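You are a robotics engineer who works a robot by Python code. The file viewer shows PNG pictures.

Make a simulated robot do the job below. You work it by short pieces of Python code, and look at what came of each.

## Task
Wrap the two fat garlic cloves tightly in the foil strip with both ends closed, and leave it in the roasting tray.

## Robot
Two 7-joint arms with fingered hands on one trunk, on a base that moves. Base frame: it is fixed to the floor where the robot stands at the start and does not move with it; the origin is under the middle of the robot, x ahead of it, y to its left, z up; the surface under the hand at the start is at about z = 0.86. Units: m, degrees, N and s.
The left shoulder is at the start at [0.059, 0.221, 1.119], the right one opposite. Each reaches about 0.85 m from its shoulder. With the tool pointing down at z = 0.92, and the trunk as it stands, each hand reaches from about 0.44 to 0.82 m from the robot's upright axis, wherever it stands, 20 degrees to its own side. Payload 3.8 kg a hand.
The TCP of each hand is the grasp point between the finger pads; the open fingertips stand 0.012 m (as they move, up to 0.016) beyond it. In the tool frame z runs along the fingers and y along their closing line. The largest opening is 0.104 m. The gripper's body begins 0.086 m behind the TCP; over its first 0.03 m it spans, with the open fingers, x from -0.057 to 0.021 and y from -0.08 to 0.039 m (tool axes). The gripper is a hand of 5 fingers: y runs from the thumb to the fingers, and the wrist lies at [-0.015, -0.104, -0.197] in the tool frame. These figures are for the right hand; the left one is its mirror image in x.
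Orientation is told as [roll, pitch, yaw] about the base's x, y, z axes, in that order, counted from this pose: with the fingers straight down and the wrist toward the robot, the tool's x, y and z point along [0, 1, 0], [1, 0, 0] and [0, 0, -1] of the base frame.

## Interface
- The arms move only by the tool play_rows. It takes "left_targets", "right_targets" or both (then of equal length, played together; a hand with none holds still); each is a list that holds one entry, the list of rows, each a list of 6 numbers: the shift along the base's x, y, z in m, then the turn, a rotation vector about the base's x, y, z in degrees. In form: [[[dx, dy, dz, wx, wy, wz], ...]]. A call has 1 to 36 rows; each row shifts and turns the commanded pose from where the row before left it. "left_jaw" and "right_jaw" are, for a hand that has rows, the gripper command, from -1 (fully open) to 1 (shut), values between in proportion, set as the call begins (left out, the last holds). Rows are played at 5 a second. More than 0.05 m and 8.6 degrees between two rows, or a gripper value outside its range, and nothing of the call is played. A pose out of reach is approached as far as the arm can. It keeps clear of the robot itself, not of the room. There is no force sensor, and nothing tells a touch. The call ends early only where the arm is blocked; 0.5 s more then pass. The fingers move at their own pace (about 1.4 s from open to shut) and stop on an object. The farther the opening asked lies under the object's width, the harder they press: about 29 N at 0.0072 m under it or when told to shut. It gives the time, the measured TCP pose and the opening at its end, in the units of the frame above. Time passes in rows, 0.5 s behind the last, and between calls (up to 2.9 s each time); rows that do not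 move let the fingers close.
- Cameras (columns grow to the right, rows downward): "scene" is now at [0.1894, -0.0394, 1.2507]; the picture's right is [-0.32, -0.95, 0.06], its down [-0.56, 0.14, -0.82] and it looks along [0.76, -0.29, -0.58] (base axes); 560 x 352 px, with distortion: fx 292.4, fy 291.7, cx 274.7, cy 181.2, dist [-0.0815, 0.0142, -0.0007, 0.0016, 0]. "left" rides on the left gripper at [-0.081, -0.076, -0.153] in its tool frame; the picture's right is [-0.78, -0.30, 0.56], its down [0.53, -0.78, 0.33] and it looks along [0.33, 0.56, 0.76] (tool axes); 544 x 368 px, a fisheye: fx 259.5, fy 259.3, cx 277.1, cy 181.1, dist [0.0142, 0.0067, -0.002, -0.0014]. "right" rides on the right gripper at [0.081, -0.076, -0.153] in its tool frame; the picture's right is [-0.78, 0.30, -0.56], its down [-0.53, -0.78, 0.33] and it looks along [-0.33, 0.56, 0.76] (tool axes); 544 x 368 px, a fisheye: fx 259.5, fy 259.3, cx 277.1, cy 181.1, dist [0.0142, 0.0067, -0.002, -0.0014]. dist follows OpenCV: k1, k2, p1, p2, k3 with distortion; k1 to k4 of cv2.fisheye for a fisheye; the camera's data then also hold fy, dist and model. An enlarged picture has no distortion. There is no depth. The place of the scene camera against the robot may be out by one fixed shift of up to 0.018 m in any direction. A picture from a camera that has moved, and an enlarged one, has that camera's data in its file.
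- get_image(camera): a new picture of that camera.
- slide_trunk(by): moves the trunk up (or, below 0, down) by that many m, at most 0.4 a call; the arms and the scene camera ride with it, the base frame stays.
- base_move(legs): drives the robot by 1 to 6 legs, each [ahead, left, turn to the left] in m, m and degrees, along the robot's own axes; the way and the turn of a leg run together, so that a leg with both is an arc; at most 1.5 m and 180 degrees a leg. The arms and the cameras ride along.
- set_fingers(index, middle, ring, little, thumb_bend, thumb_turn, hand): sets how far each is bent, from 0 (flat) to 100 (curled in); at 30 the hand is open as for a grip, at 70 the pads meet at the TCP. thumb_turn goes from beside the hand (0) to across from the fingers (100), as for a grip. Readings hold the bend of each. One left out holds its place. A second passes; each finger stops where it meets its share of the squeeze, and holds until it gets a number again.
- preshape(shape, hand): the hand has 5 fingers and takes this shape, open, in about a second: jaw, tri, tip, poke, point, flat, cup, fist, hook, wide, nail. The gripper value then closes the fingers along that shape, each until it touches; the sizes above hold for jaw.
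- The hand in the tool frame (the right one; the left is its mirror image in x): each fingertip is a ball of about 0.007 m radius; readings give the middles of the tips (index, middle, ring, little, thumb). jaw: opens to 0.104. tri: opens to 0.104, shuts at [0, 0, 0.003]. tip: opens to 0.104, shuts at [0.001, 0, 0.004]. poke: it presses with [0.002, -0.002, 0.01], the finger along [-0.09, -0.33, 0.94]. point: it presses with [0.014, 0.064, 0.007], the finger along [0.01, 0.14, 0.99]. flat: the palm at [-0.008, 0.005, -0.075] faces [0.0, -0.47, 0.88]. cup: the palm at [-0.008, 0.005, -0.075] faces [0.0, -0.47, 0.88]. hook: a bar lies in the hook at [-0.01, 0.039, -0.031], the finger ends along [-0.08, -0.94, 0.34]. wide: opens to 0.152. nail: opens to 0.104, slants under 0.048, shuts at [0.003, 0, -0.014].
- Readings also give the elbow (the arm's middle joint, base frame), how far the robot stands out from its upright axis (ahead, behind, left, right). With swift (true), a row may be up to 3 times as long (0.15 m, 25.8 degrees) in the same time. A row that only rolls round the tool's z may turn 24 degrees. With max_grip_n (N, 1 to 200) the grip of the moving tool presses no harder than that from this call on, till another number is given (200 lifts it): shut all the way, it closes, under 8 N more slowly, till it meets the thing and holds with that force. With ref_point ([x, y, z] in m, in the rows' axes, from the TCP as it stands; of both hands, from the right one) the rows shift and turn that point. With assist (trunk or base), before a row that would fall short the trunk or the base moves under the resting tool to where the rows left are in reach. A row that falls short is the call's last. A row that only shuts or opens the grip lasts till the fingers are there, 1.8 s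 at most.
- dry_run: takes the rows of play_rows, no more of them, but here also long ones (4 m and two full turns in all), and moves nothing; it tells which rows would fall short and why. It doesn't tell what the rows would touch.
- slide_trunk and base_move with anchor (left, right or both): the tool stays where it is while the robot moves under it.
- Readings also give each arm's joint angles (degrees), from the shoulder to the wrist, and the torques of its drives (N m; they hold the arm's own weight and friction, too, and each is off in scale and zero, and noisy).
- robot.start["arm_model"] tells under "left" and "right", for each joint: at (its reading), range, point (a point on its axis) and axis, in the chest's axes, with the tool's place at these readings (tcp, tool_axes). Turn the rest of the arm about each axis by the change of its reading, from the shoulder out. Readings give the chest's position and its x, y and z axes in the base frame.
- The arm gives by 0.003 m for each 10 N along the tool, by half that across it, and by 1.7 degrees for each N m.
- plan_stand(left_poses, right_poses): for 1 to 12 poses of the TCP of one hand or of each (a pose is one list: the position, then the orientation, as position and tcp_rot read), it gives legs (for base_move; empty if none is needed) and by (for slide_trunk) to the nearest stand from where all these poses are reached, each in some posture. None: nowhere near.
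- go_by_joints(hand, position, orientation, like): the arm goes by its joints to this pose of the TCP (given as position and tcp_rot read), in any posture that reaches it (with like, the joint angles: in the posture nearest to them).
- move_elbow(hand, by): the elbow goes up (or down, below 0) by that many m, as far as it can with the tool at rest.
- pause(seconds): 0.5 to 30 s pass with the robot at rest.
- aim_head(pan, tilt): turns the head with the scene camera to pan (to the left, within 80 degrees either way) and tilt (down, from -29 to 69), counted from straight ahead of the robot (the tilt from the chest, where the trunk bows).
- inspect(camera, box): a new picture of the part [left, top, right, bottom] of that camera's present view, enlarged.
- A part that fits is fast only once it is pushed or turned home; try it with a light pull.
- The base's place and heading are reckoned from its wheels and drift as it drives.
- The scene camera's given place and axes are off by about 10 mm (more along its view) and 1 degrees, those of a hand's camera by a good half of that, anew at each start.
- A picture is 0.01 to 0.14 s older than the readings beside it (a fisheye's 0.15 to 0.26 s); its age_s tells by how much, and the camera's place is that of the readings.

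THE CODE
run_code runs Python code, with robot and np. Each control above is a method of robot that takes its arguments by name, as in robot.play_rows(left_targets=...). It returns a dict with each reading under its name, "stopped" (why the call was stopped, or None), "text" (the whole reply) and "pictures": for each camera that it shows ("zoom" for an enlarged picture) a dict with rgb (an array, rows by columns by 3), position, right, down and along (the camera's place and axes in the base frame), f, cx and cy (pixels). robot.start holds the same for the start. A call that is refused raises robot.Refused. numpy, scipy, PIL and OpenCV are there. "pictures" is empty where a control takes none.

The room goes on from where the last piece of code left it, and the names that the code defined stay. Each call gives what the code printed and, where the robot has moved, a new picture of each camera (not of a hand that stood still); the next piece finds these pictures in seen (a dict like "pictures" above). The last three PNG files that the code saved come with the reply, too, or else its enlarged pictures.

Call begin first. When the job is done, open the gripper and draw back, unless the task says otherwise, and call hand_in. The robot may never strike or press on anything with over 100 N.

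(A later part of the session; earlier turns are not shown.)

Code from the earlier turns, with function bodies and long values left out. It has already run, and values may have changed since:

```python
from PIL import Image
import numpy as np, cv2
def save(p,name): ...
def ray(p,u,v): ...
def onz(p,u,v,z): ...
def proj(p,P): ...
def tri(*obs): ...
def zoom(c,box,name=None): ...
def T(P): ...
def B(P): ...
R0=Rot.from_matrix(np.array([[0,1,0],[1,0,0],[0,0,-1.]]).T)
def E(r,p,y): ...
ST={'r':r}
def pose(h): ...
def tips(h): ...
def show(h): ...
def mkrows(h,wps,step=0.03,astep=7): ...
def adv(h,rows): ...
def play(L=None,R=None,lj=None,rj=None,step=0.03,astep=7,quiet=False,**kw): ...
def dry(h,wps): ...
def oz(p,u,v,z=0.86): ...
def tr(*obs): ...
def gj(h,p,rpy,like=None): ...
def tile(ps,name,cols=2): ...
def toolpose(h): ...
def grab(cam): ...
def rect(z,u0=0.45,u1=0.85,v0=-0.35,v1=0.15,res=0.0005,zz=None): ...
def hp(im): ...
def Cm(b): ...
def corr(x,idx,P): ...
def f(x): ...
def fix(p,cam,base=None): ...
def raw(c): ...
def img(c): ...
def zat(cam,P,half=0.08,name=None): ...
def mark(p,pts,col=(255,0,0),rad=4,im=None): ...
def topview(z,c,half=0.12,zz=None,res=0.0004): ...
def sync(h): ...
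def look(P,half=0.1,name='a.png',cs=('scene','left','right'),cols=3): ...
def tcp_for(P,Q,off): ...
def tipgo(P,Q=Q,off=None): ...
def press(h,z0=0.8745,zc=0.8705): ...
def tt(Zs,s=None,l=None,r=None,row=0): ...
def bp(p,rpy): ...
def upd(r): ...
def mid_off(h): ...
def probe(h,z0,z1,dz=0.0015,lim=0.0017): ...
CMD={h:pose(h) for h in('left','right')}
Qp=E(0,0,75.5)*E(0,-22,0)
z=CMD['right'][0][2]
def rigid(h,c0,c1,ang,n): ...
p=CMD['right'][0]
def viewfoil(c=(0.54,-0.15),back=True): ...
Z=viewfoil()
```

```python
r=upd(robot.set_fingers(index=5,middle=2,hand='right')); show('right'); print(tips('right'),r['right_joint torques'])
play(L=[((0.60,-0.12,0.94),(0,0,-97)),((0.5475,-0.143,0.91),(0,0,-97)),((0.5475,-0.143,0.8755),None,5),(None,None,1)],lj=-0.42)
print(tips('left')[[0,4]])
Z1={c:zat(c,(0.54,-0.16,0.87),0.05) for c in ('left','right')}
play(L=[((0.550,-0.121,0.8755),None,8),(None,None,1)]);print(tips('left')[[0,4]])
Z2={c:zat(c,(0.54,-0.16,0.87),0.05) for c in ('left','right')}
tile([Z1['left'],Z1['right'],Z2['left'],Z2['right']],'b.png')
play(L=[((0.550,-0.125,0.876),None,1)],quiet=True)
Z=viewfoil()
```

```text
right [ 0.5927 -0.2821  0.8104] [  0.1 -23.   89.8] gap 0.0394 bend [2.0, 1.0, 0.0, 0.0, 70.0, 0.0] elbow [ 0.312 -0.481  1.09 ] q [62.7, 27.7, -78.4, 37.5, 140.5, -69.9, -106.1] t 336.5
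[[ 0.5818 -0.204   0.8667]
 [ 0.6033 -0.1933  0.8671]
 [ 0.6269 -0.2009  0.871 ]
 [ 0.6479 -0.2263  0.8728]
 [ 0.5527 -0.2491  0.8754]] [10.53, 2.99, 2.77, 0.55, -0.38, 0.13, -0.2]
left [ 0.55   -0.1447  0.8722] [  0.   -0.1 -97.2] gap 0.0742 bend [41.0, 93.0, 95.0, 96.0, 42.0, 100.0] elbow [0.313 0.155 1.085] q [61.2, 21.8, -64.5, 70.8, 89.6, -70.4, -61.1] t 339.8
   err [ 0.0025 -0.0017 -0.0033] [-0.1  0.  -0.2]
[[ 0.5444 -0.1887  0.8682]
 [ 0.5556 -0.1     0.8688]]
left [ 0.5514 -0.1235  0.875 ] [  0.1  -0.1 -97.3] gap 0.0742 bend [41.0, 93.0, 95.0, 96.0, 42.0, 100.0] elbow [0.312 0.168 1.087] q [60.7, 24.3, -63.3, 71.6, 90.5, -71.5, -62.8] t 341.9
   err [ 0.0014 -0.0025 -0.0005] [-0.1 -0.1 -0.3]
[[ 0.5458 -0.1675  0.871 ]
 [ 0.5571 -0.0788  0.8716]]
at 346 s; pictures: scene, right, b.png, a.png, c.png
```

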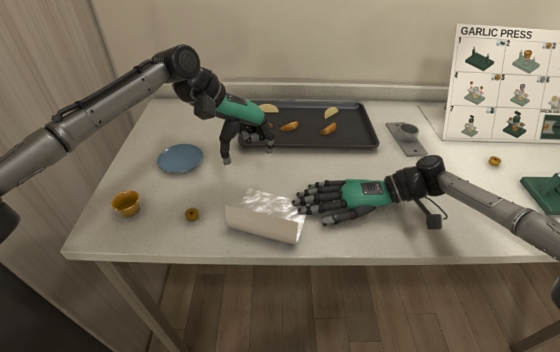

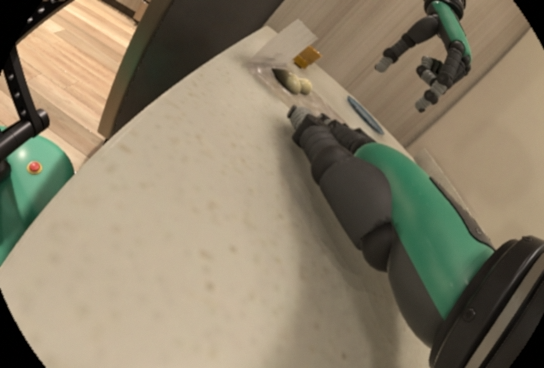

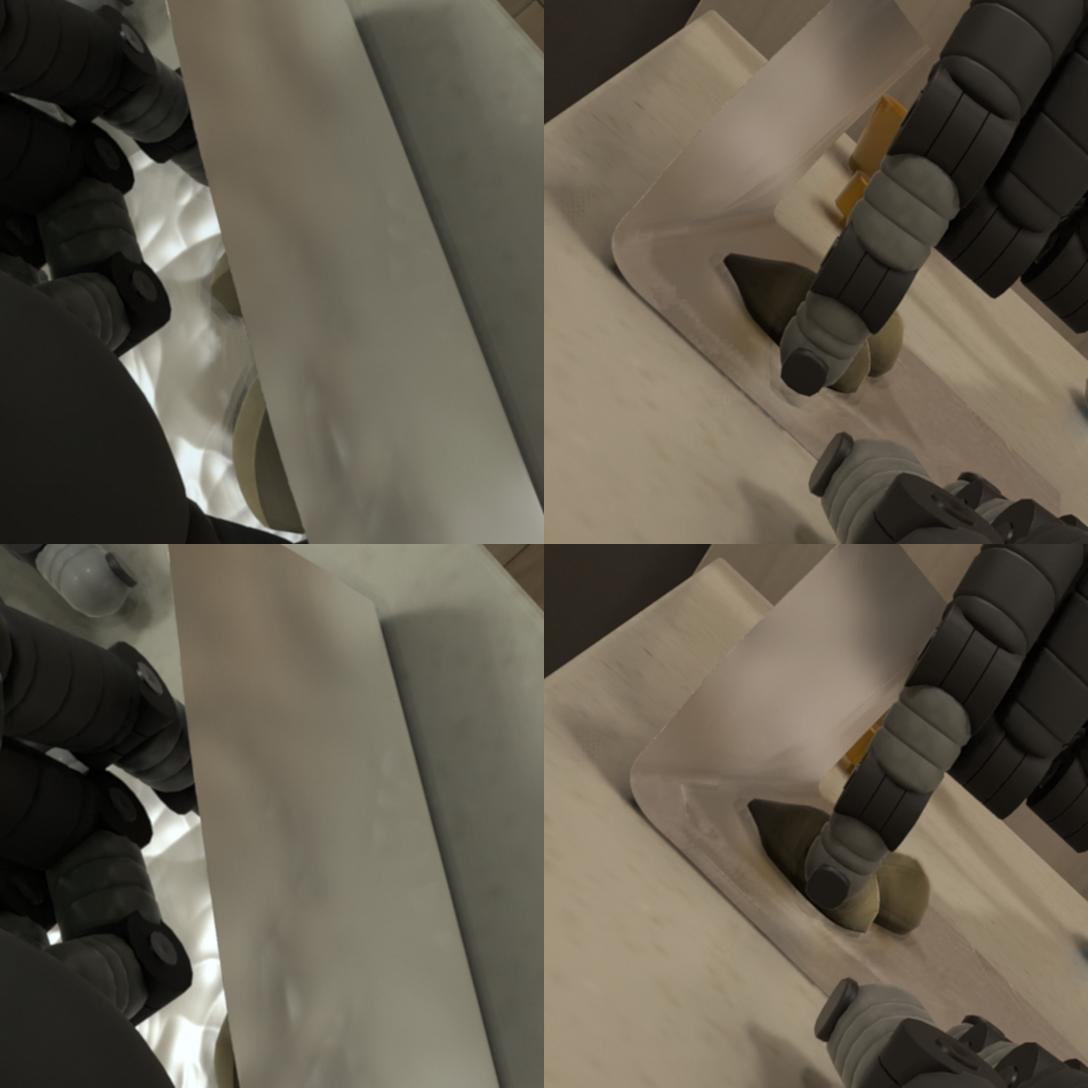

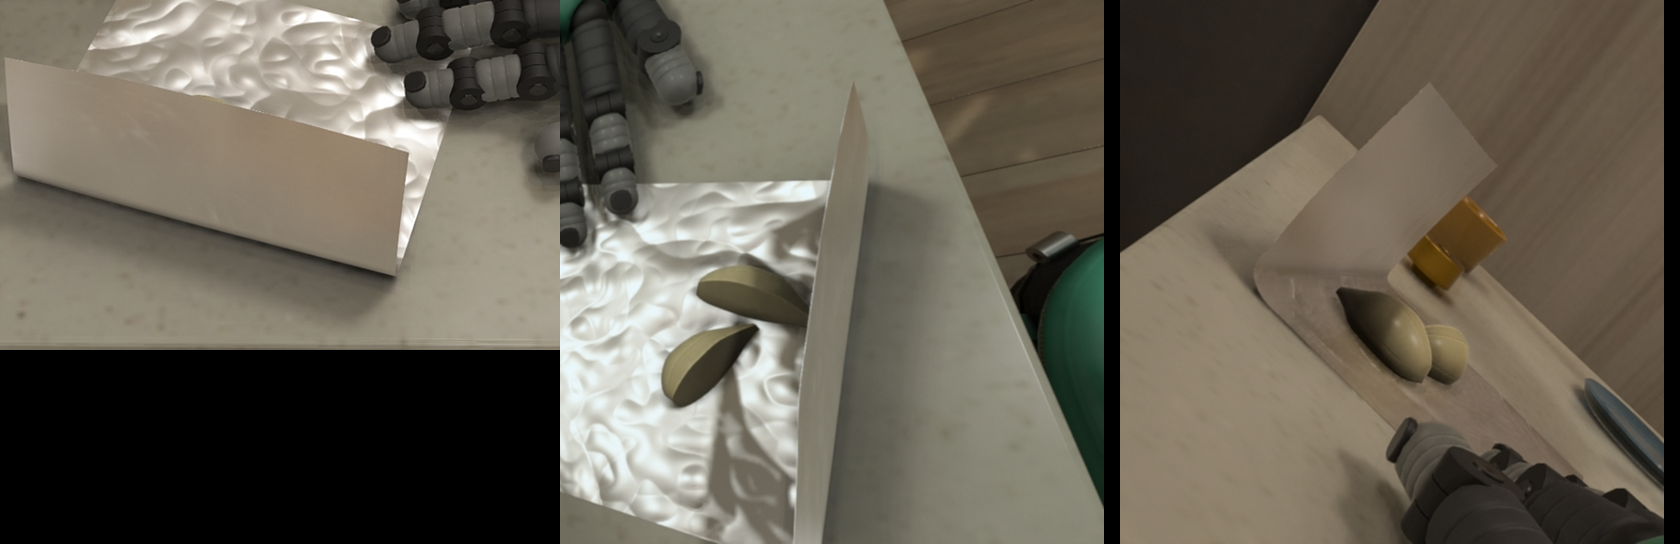

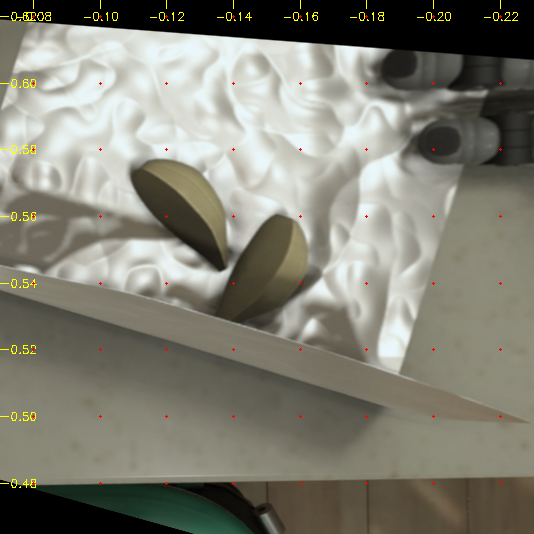

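```python
upd(robot.preshape(shape='poke',hand='left'))
po=np.array(ST['r']['left_fingertips'])[0]; print(po)
Qk=E(0,0,-16)*E(0,15,0)*E(0,0,-90)
def pk(P,Q=None): Q=Q or Qk; return (tcp_for(P,Q,po),Q)
play(L=[pk((0.59,-0.10,0.93)),pk((0.5555,-0.108,0.90)),pk((0.5555,-0.108,0.872))+(5,),(None,None,2)])
print(tips('left'))
play(L=[pk((0.5735,-0.116,0.876))+(6,),(None,None,1)],quiet=True);print(tips('left')[0])
Z=viewfoil((0.555,-0.14))
```

```text
[-0.0018  0.0054  0.0054]
!! ['left hand out of reach, approached as far as the arm can: row 7 (row 7: the arm is stretched; short by 0.005 m and 4.0 degrees)']
time_s: 349.4
left_position: [0.5192, -0.3181, 0.9369]
left_tcp_rot: [-13.4, 0.2, -124.1]
left_finger_gap: 0.0
left_shape: poke
left_bend: [71.0, 93.0, 95.0, 96.0, 100.0, 100.0]
left_fingertips: [[-0.0018, 0.0009, 0.0037], [0.0089, -0.0041, -0.0472], [0.0247, -0.0075, -0.0549], [0.037, -0.009, -0.0619], [-0.0068, -0.0031, -0.0412]]
left_joint angles: [82.3, -3.6, -62.3, 9.1, 97.1, -95.3, -86.6]
le
left [ 0.6011 -0.0973  0.9369] [ -13.4    0.2 -101.8] gap 0.0 bend [71.0, 93.0, 95.0, 96.0, 100.0, 100.0] elbow [0.357 0.031 1.184] q [82.3, -3.6, -62.3, 9.1, 97.1, -95.3, -86.6] t 349.4
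   err [0. 0. 0.] [0. 0. 0.]
[[ 0.5983 -0.0976  0.9337]
 [ 0.6211 -0.0974  0.9808]
 [ 0.6385 -0.0976  0.9846]
 [ 0.6522 -0.099   0.9886]
 [ 0.6045 -0.095   0.9786]]
!! ['left hand out of reach, approached as far as the arm can: row 6 (row 6: the arm is stretched; short by 0.01 m and 1.0 degrees)']
time_s: 350.9
left_position: [0.494, -0.3197, 0.8904]
left_tcp_rot: [-14.7, 0.4, -127.8]
left_finger_gap: 0.0
left_shape: poke
left_bend: [71.0, 93.0, 95.0, 96.0, 100.0, 100.0]
left_fingertips: [[-0.0018, 0.0009, 0.0037], [0.0089, -0.0041, -0.0472], [0.0247, -0.0075, -0.0549], [0.037, -0.009, -0.0619], [-0.0068, -0.0031, -0.0412]]
left_joint angles: [77.0, -3.0, -66.0, 13.4, 98.6, -93.2, -87.9]
le
[ 0.5755 -0.1085  0.8873]
!! ['left hand out of reach, approached as far as the arm can: row 5 (row 5: the arm is stretched; short by 0.01 m and 0.0 degrees)']
time_s: 352.4
left_position: [0.4979, -0.3254, 0.9165]
left_tcp_rot: [-14.6, 0.5, -127.8]
left_finger_gap: 0.0
left_shape: poke
left_bend: [71.0, 93.0, 95.0, 96.0, 100.0, 100.0]
left_fingertips: [[-0.0018, 0.0009, 0.0037], [0.0089, -0.0041, -0.0472], [0.0247, -0.0075, -0.0549], [0.037, -0.009, -0.0619], [-0.0068, -0.0031, -0.0412]]
left_joint angles: [81.5, -6.7, -71.8, 6.1, 105.0, -95.3, -89.8]
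l
at 352 s; pictures: scene, left, a.png, c.png
```

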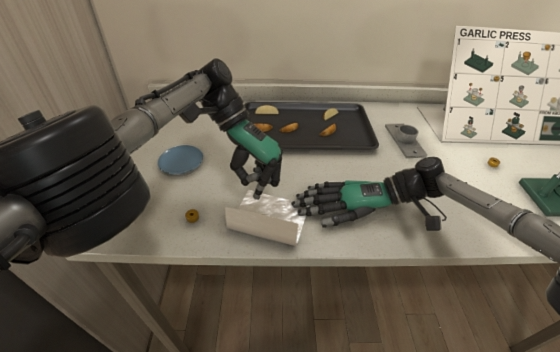

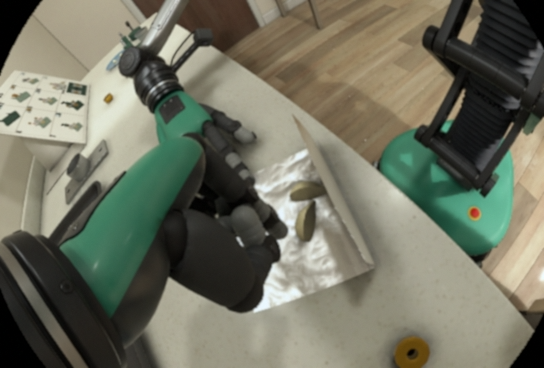

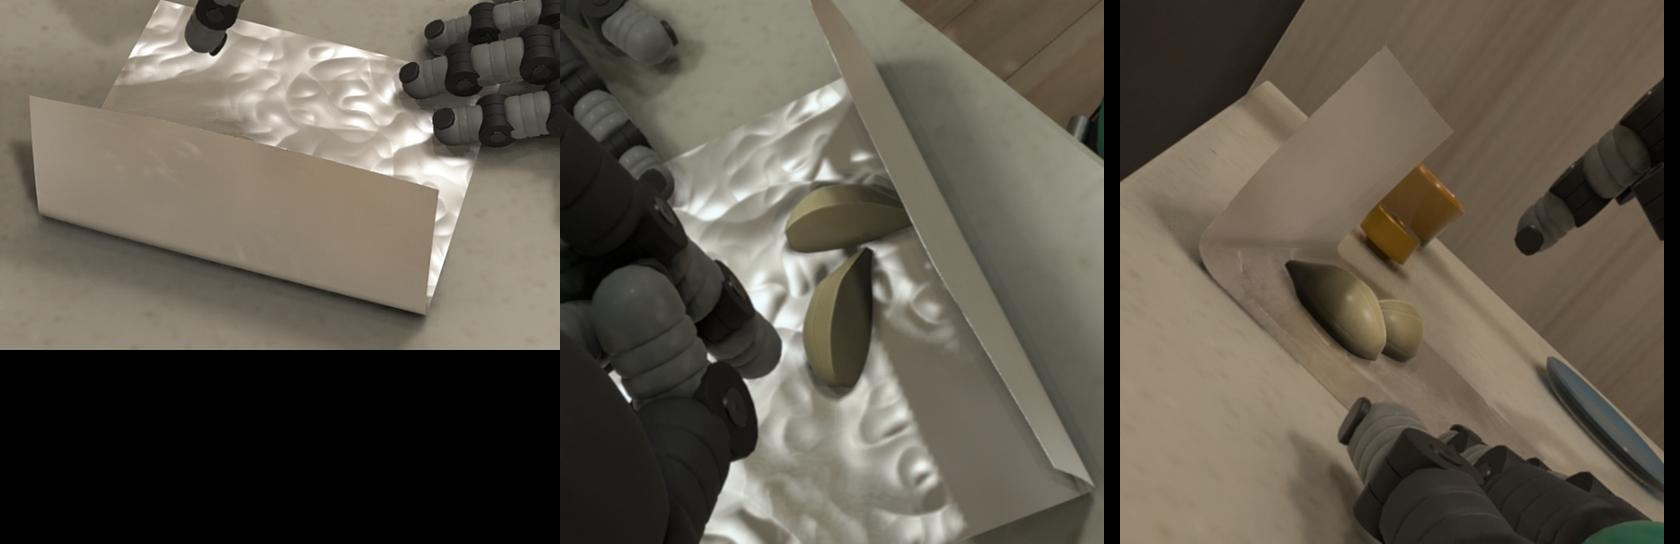

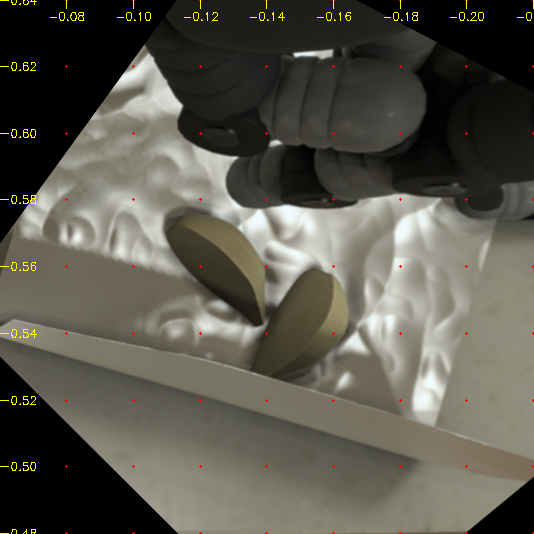

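```python
class Short(Exception): pass
def play(L=None,R=None,lj=None,rj=None,step=0.03,astep=7,quiet=False,check=True,**kw):
    rows={}
    if L is not None: rows['left']=mkrows('left',L,step,astep)
    if R is not None: rows['right']=mkrows('right',R,step,astep)
    n=max(len(v) for v in rows.values())
    for h in rows: rows[h]+= [[0.]*6]*(n-len(rows[h]))
    for i in range(0,n,36):
        a=dict(kw); tg={h+'_targets':[rows[h][i:i+36]] for h in rows}
        if check and any(np.abs(np.array(v)).max()>0 for v in tg.values()):
            d=robot.dry_run(**tg)['text']
            if 'would fall short' in d: raise Short('dry: '+d.split('\n')[0])
        a.update(tg)
        if lj is not None: a['left_jaw']=float(lj)
        if rj is not None: a['right_jaw']=float(rj)
        r=upd(robot.play_rows(**a))
        for h in rows: adv(h,rows[h][i:i+36])
        if r.get('stopped'):
            upd(robot.pause(seconds=0.6))
            for h in rows: CMD[h]=pose(h); show(h)
            raise Short(str(r['stopped']))
    if not quiet:
        for h in rows: show(h); print('   err',(pose(h)[0]-CMD[h][0]).round(4), (pose(h)[1]*CMD[h][1].inv()).as_rotvec(degrees=True).round(1))
    return r
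sync('left')
play(L=[((0.56,-0.09,0.96),None),((0.60,-0.04,0.97),(0,0,-65))])
p=CMD['right'][0]
play(R=[(p+[0,0,0.03],None,4),(p+[-0.03,-0.08,0.06],E(0,0,70)*E(0,-22,0))])
r=upd(robot.slide_trunk(by=-0.08,anchor='both')); upd(robot.pause(seconds=0.6)); CMD={h:pose(h) for h in('left','right')}; show('left');show('right');print(T(r['chest position']))
play(L=[((0.66,-0.07,0.95),(0,0,-65)),(None,None,3)])
Z=look((0.555,-0.14,0.87),0.07,'a.png')
Image.fromarray(topview(Z['left'],(0.565,-0.13),0.09,0.863,0.0003)).save('c.png')
```

```text
sync left [-0.0002 -0.0001 -0.0002]
left [ 0.6006 -0.0405  0.9696] [ -0.2  -0.1 -65. ] gap 0.0 bend [71.0, 93.0, 95.0, 96.0, 100.0, 100.0] elbow [0.31  0.235 1.271] q [108.6, 38.6, -121.0, 83.9, 129.6, -38.7, -41.1] t 357.1
   err [ 0.0006 -0.0005 -0.0004] [-0.2  0.1 -0. ]
right [ 0.5645 -0.3614  0.8635] [  0.2 -22.2  69.9] gap 0.0395 bend [0.0, 2.0, 0.0, 0.0, 70.0, 0.0] elbow [ 0.224 -0.607  1.13 ] q [58.7, 59.0, -76.8, 78.2, 142.2, -46.0, -89.1] t 359.4
   err [ 0.0018  0.0008 -0.0019] [ 0.3  0.1 -0. ]
left [ 0.5997 -0.041   0.9709] [  0.    0.  -65.1] gap 0.0 bend [71.0, 93.0, 95.0, 96.0, 100.0, 100.0] elbow [0.309 0.255 1.225] q [123.8, 42.7, -120.2, 91.1, 128.9, -45.2, -34.1] t 361.9
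right [ 0.5639 -0.3633  0.8659] [  0.2 -22.2  70. ] gap 0.0391 bend [0.0, 2.0, 0.0, 0.0, 70.0, 0.0] elbow [ 0.215 -0.633  1.085] q [70.4, 69.4, -76.9, 93.2, 138.7, -45.9, -77.1] t 361.9
[ 0.0562 -0.1504  1.1472]
left [ 0.6594 -0.0705  0.9498] [  0.    0.  -65.1] gap 0.0 bend [71.0, 93.0, 95.0, 96.0, 100.0, 100.0] elbow [0.35  0.198 1.198] q [113.9, 30.8, -114.6, 72.0, 131.3, -48.0, -39.9] t 363.2
   err [-0.0006 -0.0005 -0.0002] [ 0.   0.  -0.1]
at 363 s; pictures: scene, right, left, a.png, c.png
```

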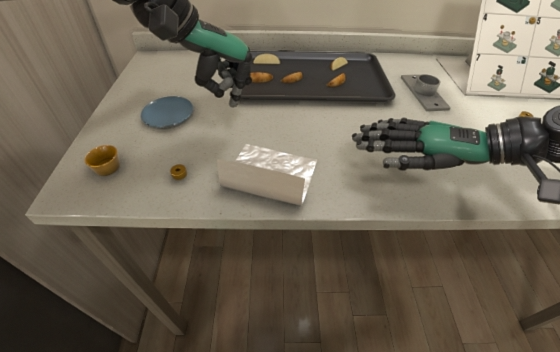

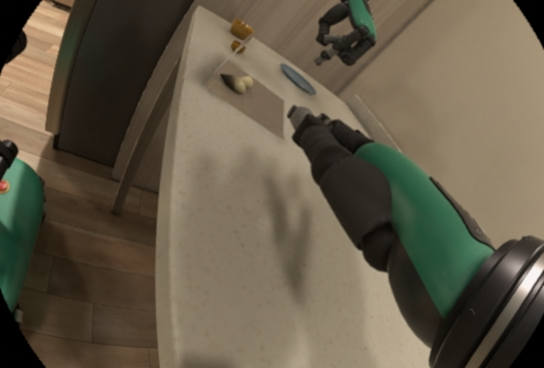

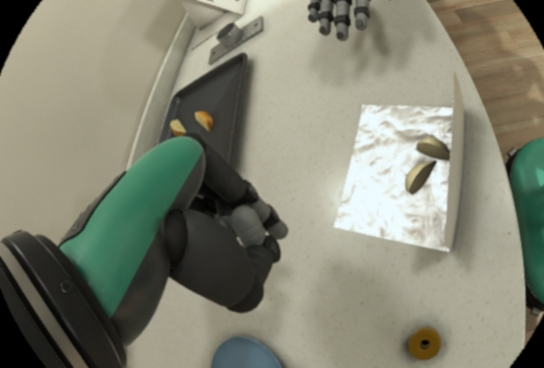

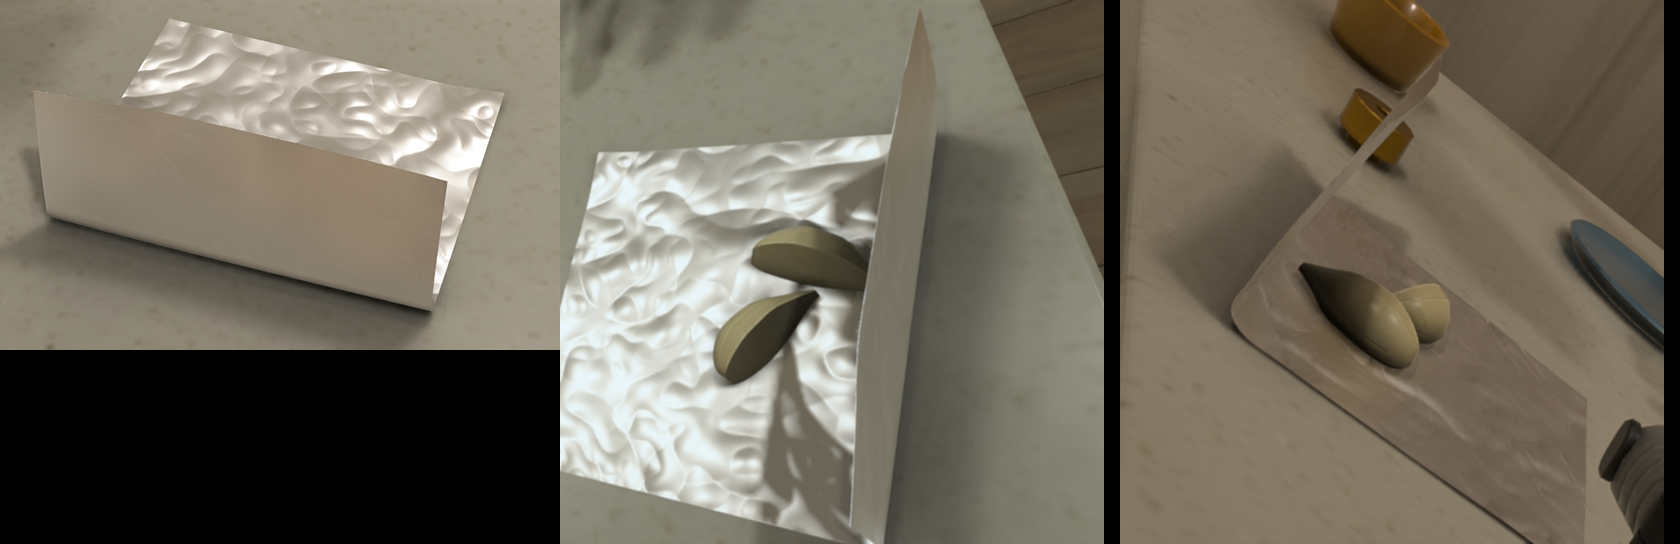

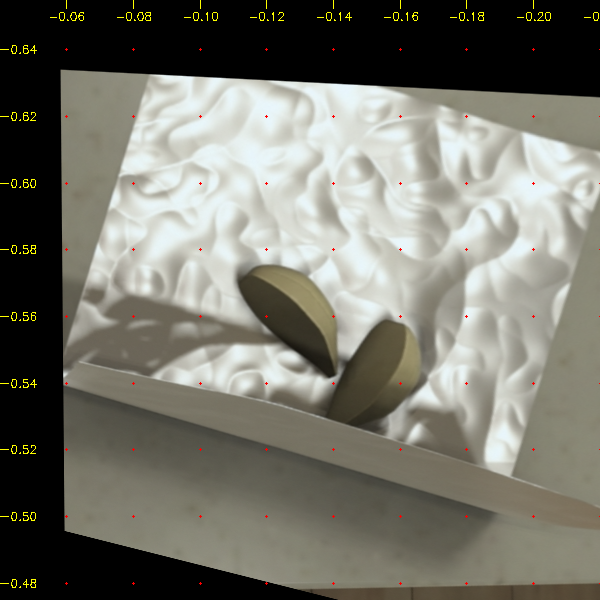

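```python
upd(robot.move_elbow(hand='left',by=-0.14)); show('left')
play(L=[((0.62,0.0,0.97),(0,0,-65))],quiet=True)
play(R=[((0.57,-0.36,0.96),(0,-10,40)),((0.58,-0.30,0.96),(0,0,0))],quiet=True)
upd(robot.preshape(shape='tip',hand='right'))
Qr=E(0,0,-16)*E(22,0,0)
print((Qr*R0).apply([0,0,-1]))
FA=-16; FO=np.array([0.526,-0.124])
def F(a,b,z): 
    t=np.radians(FA); return np.array([FO[0]+a*np.cos(t)-b*np.sin(t),FO[1]+a*np.sin(t)+b*np.cos(t),z])
play(R=[(F(0.063,-0.075,0.92),Qr),(None,None,3)],rj=-0.1)
o=mid_off('right');print(o)
play(R=[(tcp_for(F(0.063,-0.060,0.875),Qr,o),None,5),(None,None,2)]); print(tips('right'))
z=CMD['right'][0][2]
probe('right',z-0.005,z-0.011,dz=0.002,lim=0.003)
Z=look((0.57,-0.17,0.88),0.09,'a.png')
```

```text
left [ 0.6593 -0.0704  0.9494] [ -0.1  -0.1 -65. ] gap 0.0 bend [71.0, 93.0, 95.0, 96.0, 100.0, 100.0] elbow [0.35  0.19  1.063] q [78.5, 28.2, -55.6, 72.2, 83.5, -74.5, -30.4] t 365.1
[-0.1033 -0.3601  0.9272]
right [ 0.565  -0.2141  0.9209] [ 21.9   0.3 -15.7] gap 0.0573 bend [47.0, 93.0, 95.0, 96.0, 48.0, 100.0] elbow [ 0.307 -0.571  1.102] q [87.8, 49.2, -85.9, 120.5, 43.9, -71.0, 101.1] t 371.4
   err [-0.0009 -0.0007  0.0009] [-0.   0.3  0.3]
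[0.0004 0.0002 0.0039]
right [ 0.5686 -0.2027  0.878 ] [ 21.8   0.4 -15.7] gap 0.0573 bend [47.0, 93.0, 95.0, 96.0, 48.0, 100.0] elbow [ 0.316 -0.558  1.08 ] q [83.2, 46.0, -88.0, 117.0, 37.7, -68.6, 103.3] t 372.8
   err [-0.0007 -0.0019 -0.0004] [-0.1  0.4  0.3]
[[ 0.6041 -0.2108  0.8743]
 [ 0.5579 -0.226   0.9182]
 [ 0.5498 -0.2432  0.9197]
 [ 0.5457 -0.2544  0.9228]
 [ 0.5344 -0.1911  0.8749]]
0.8734 [-0.0006  0.0003 -0.0005] [0.8692 0.9131 0.9146 0.9177 0.8698] [9.9, 1.41, 7.17, 1.62, -0.59, 0.12, -0.05]
0.8714 [-0.0004  0.0003  0.0014] [0.8688 0.913  0.9145 0.9175 0.8696] [9.53, 1.82, 6.38, 2.02, -0.3, 0.03, -0.08]
0.8694 [-0.0003 -0.0012  0.0022] [0.8676 0.9117 0.9132 0.9162 0.8691] [7.91, 1.01, 4.96, 1.42, 0.06, 0.07, -0.08]
0.8674 [-0.0002 -0.0002  0.0046] [0.8693 0.9144 0.9147 0.9174 0.87  ] [7.04, 1.56, 4.33, 0.29, -0.46, 0.03, -0.19]
at 377 s; pictures: scene, right, left, a.png
```

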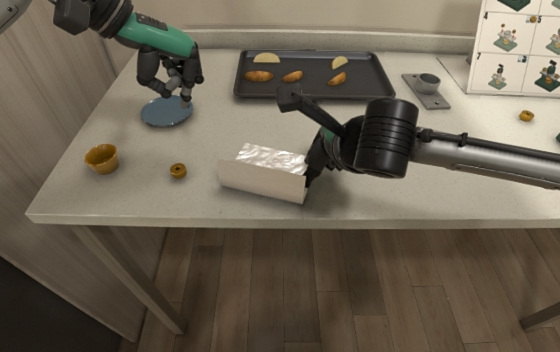

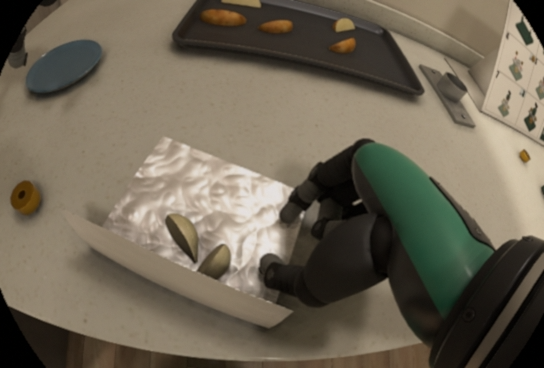

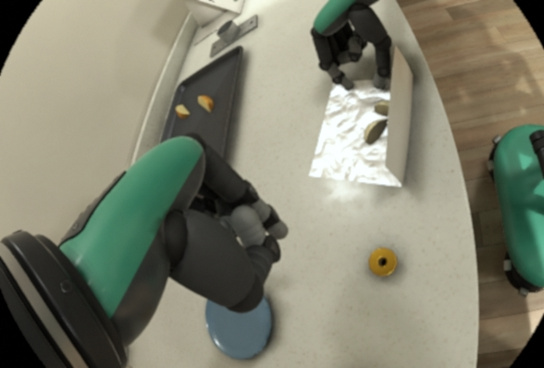

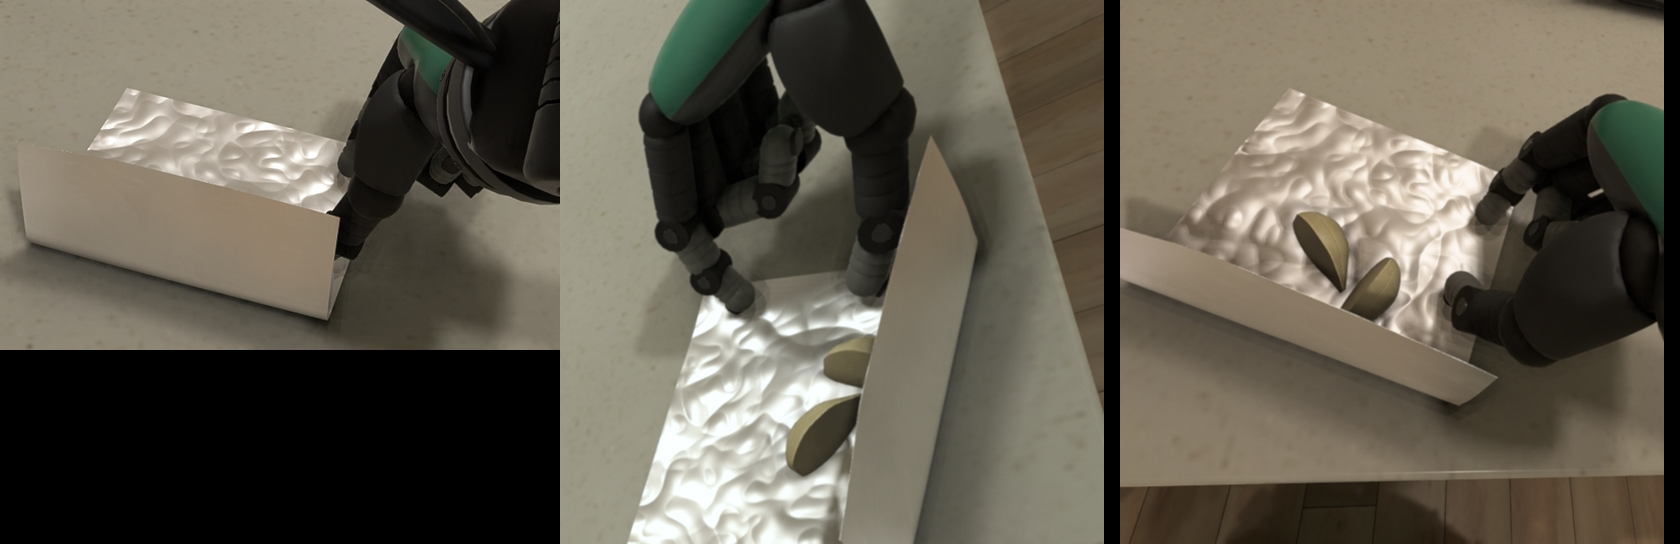

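```python
p=CMD['right'][0]
play(R=[((p[0],p[1],0.8697),None,2)],quiet=True)
play(R=rigid('right',F(0.028,0,0),(0.535,-0.150),16,9)+[(None,None,2)])
print(tips('right')[[0,4]])
def rview(c=(0.55,-0.15),half=0.08,name='c.png',zz=0.863):
    z=zat('right',(c[0],c[1],0.865),half*1.1); im=topview(z,c,half,zz,0.0003)
    tile([im,z['rgb']],name); return z
zr=rview()
```

```text
right [ 0.5705 -0.2109  0.8733] [22.4  0.1  0.1] gap 0.0582 bend [47.0, 93.0, 95.0, 96.0, 48.0, 100.0] elbow [ 0.296 -0.579  1.089] q [84.9, 51.7, -89.8, 114.8, 47.0, -52.5, 83.7] t 380.7
   err [0.0006 0.001  0.0036] [0.4 0.1 0.1]
[[ 0.6067 -0.21    0.8691]
 [ 0.5338 -0.2095  0.8696]]
at 381 s; pictures: scene, right, c.png
```

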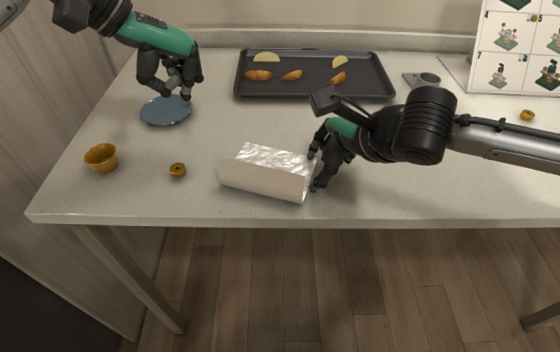

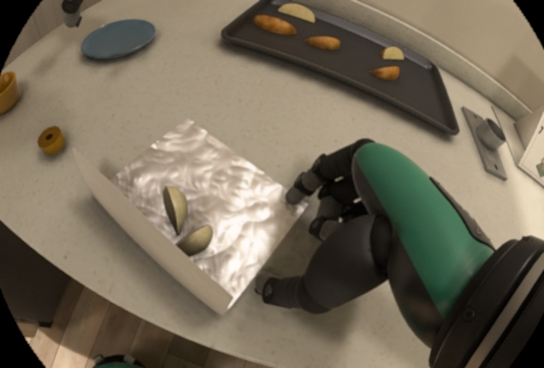

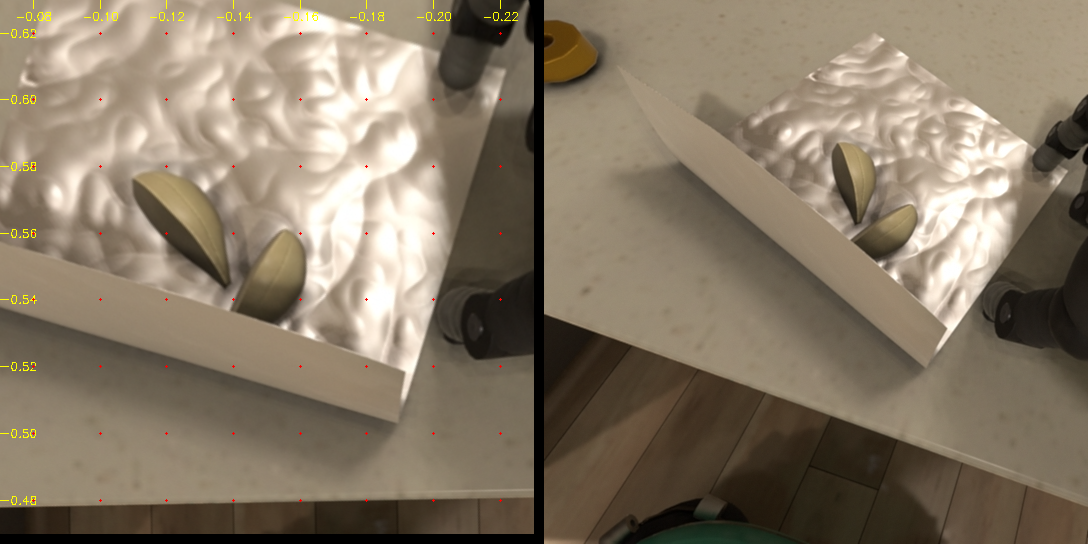

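```python
p=CMD['right'][0]
play(R=[(p+[0,-0.01,0.03],None,3),((0.58,-0.24,0.95),(0,0,30))],quiet=True)
upd(robot.preshape(shape='jaw',hand='right'))
Qr=E(0,0,74)*E(0,2,0)
play(R=[(F(0.05,-0.005,0.93),Qr),(F(0.036,-0.005,0.90),Qr),(F(0.036,-0.005,0.878),Qr,4),(None,None,2)],rj=-0.33)
def toF(P):
    P=np.atleast_2d(P);t=np.radians(FA);d=P[:,:2]-FO
    return np.c_[d@[np.cos(t),np.sin(t)],d@[-np.sin(t),np.cos(t)],P[:,2]]
print(toF(tips('right')))
probe('right',0.874,0.871,lim=0.003)
play(L=[((0.66,0.06,0.93),(0,0,-25))])
Z=look(F(0.035,0,0.875),0.06,'a.png')
```

```text
right [ 0.5592 -0.1373  0.8767] [-0.3  2.2 73.9] gap 0.0688 bend [44.0, 43.0, 43.0, 43.0, 44.0, 99.0] elbow [ 0.355 -0.504  1.099] q [89.7, 33.2, -88.4, 92.8, 91.9, -53.4, -17.3] t 386.9
   err [-0.      0.0015 -0.0013] [-0.3 -0.2 -0.1]
[[ 0.0302  0.037   0.8714]
 [ 0.0469  0.038   0.8704]
 [ 0.0626  0.0388  0.8749]
 [ 0.0779  0.0406  0.8889]
 [ 0.0351 -0.0455  0.8751]]
0.874 [-0.0007  0.0014 -0.0008] [0.8679 0.8669 0.8714 0.8854 0.8716] [12.03, 1.56, 7.65, 1.45, 0.3, 0.42, 0.02]
0.8725 [-0.0004  0.0017  0.0002] [0.8675 0.8674 0.8711 0.8851 0.871 ] [11.16, 1.64, 6.53, 0.97, 0.13, 0.11, 0.01]
0.871 [-0.0008  0.0016  0.002 ] [0.8675 0.868  0.8717 0.8858 0.871 ] [10.07, 1.82, 5.61, 0.56, 0.02, -0.05, -0.01]
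left [0.6601 0.0605 0.9273] [ -0.3   0.1 -24.7] gap 0.0 bend [71.0, 93.0, 95.0, 96.0, 100.0, 100.0] elbow [0.291 0.272 1.057] q [70.3, 47.8, -53.5, 90.3, 65.4, -67.6, 9.5] t 391.3
   err [ 0.0001  0.0005 -0.0027] [-0.2  0.2  0.3]
at 391 s; pictures: scene, right, left, a.png
```

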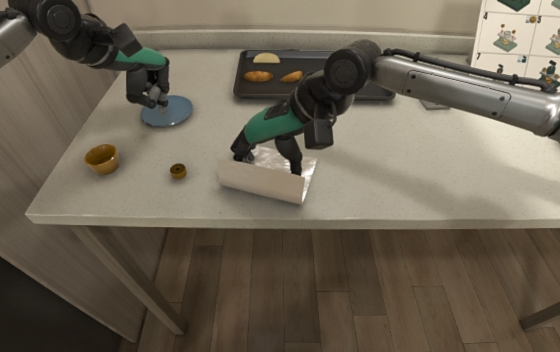

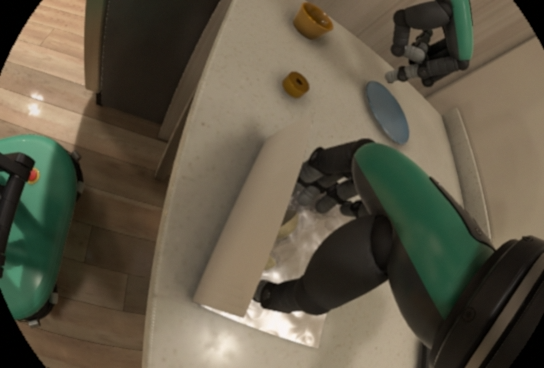

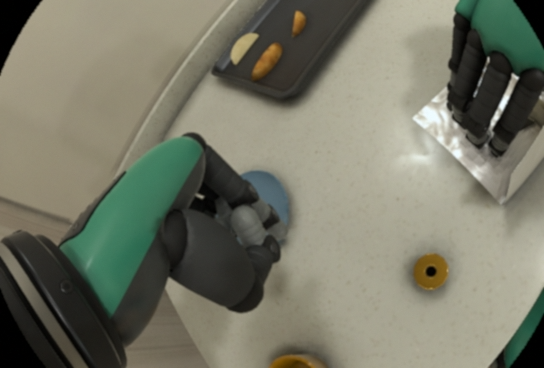

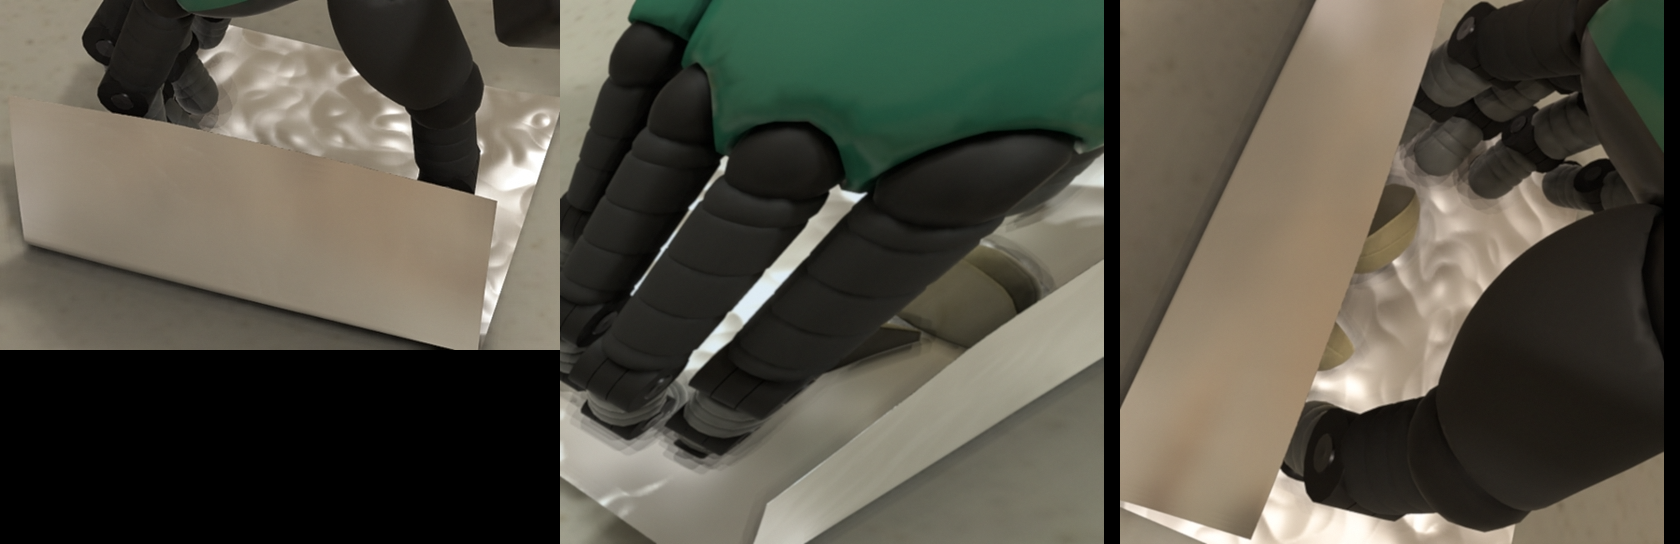

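```python
play(R=[(None,None,1)],max_grip_n=5,quiet=True)
for tb in (51,56,60):
    r=upd(robot.set_fingers(thumb_bend=tb,hand='right')); print(tb,toF(tips('right'))[[0,1,4]].ravel(),r['right_bend'])
r=upd(robot.set_fingers(thumb_bend=54,hand='right'))
def rlift():
    p=CMD['right'][0]
    play(R=[(p+[0.002,0,0.03],None,4),((0.585,-0.16,0.94),None),((0.62,-0.21,0.93),(0,0,0)),(None,None,2)],quiet=True)
rlift(); zr=rview((0.555,-0.135))
```

```text
51 [ 0.0292  0.038   0.8671  0.046   0.0374  0.868   0.0338 -0.0383  0.8711] [43.0, 43.0, 43.0, 43.0, 49.0, 99.0]
56 [ 0.0293  0.0379  0.8671  0.0461  0.0373  0.868   0.0332 -0.0305  0.8707] [43.0, 43.0, 43.0, 43.0, 51.0, 99.0]
60 [ 0.0292  0.038   0.8671  0.046   0.0374  0.868   0.0316 -0.0237  0.8703] [43.0, 43.0, 43.0, 43.0, 53.0, 100.0]
at 400 s; pictures: scene, right, c.png
```

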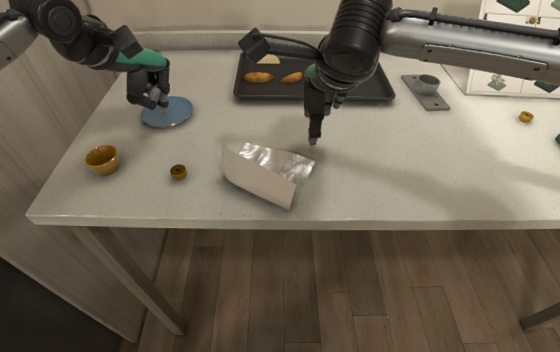

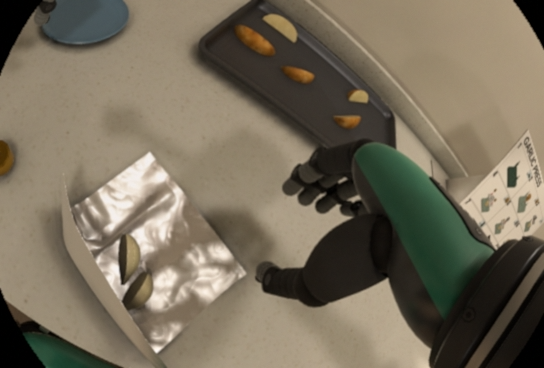

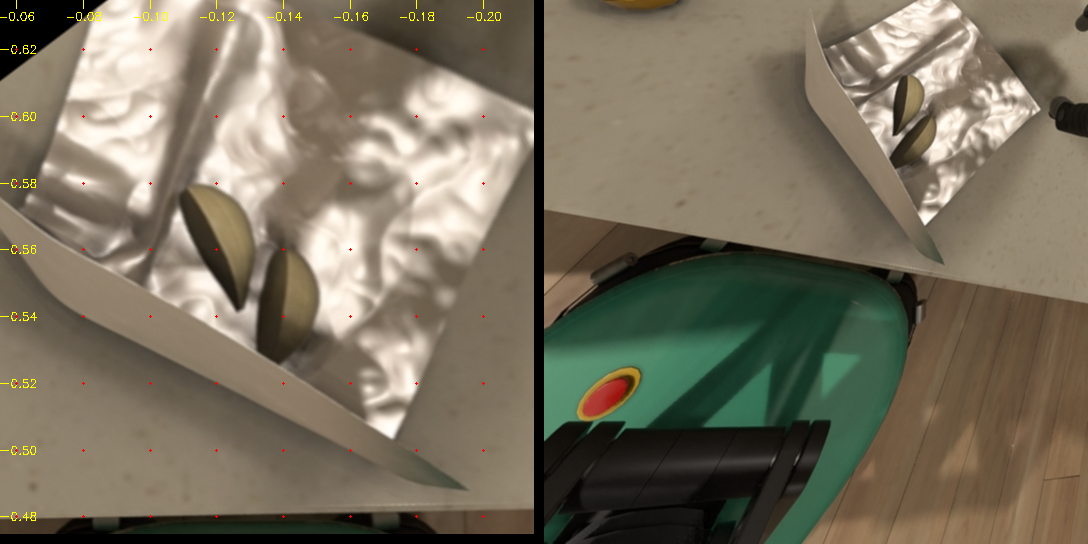

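```python
play(R=[((0.63,-0.29,0.93),(0,0,15)),(None,None,2)],L=[((0.68,-0.02,0.94),(0,0,-55)),(None,None,2)],quiet=True)
Z=look((0.565,-0.125,0.875),0.09,'a.png')
Image.fromarray(np.hstack([topview(Z['left'],(0.565,-0.13),0.09,0.863,0.0003),topview(Z['right'],(0.565,-0.13),0.09,0.863,0.0003)])).save('c.png')
```

```text
at 401 s; pictures: scene, right, left, a.png, c.png
```

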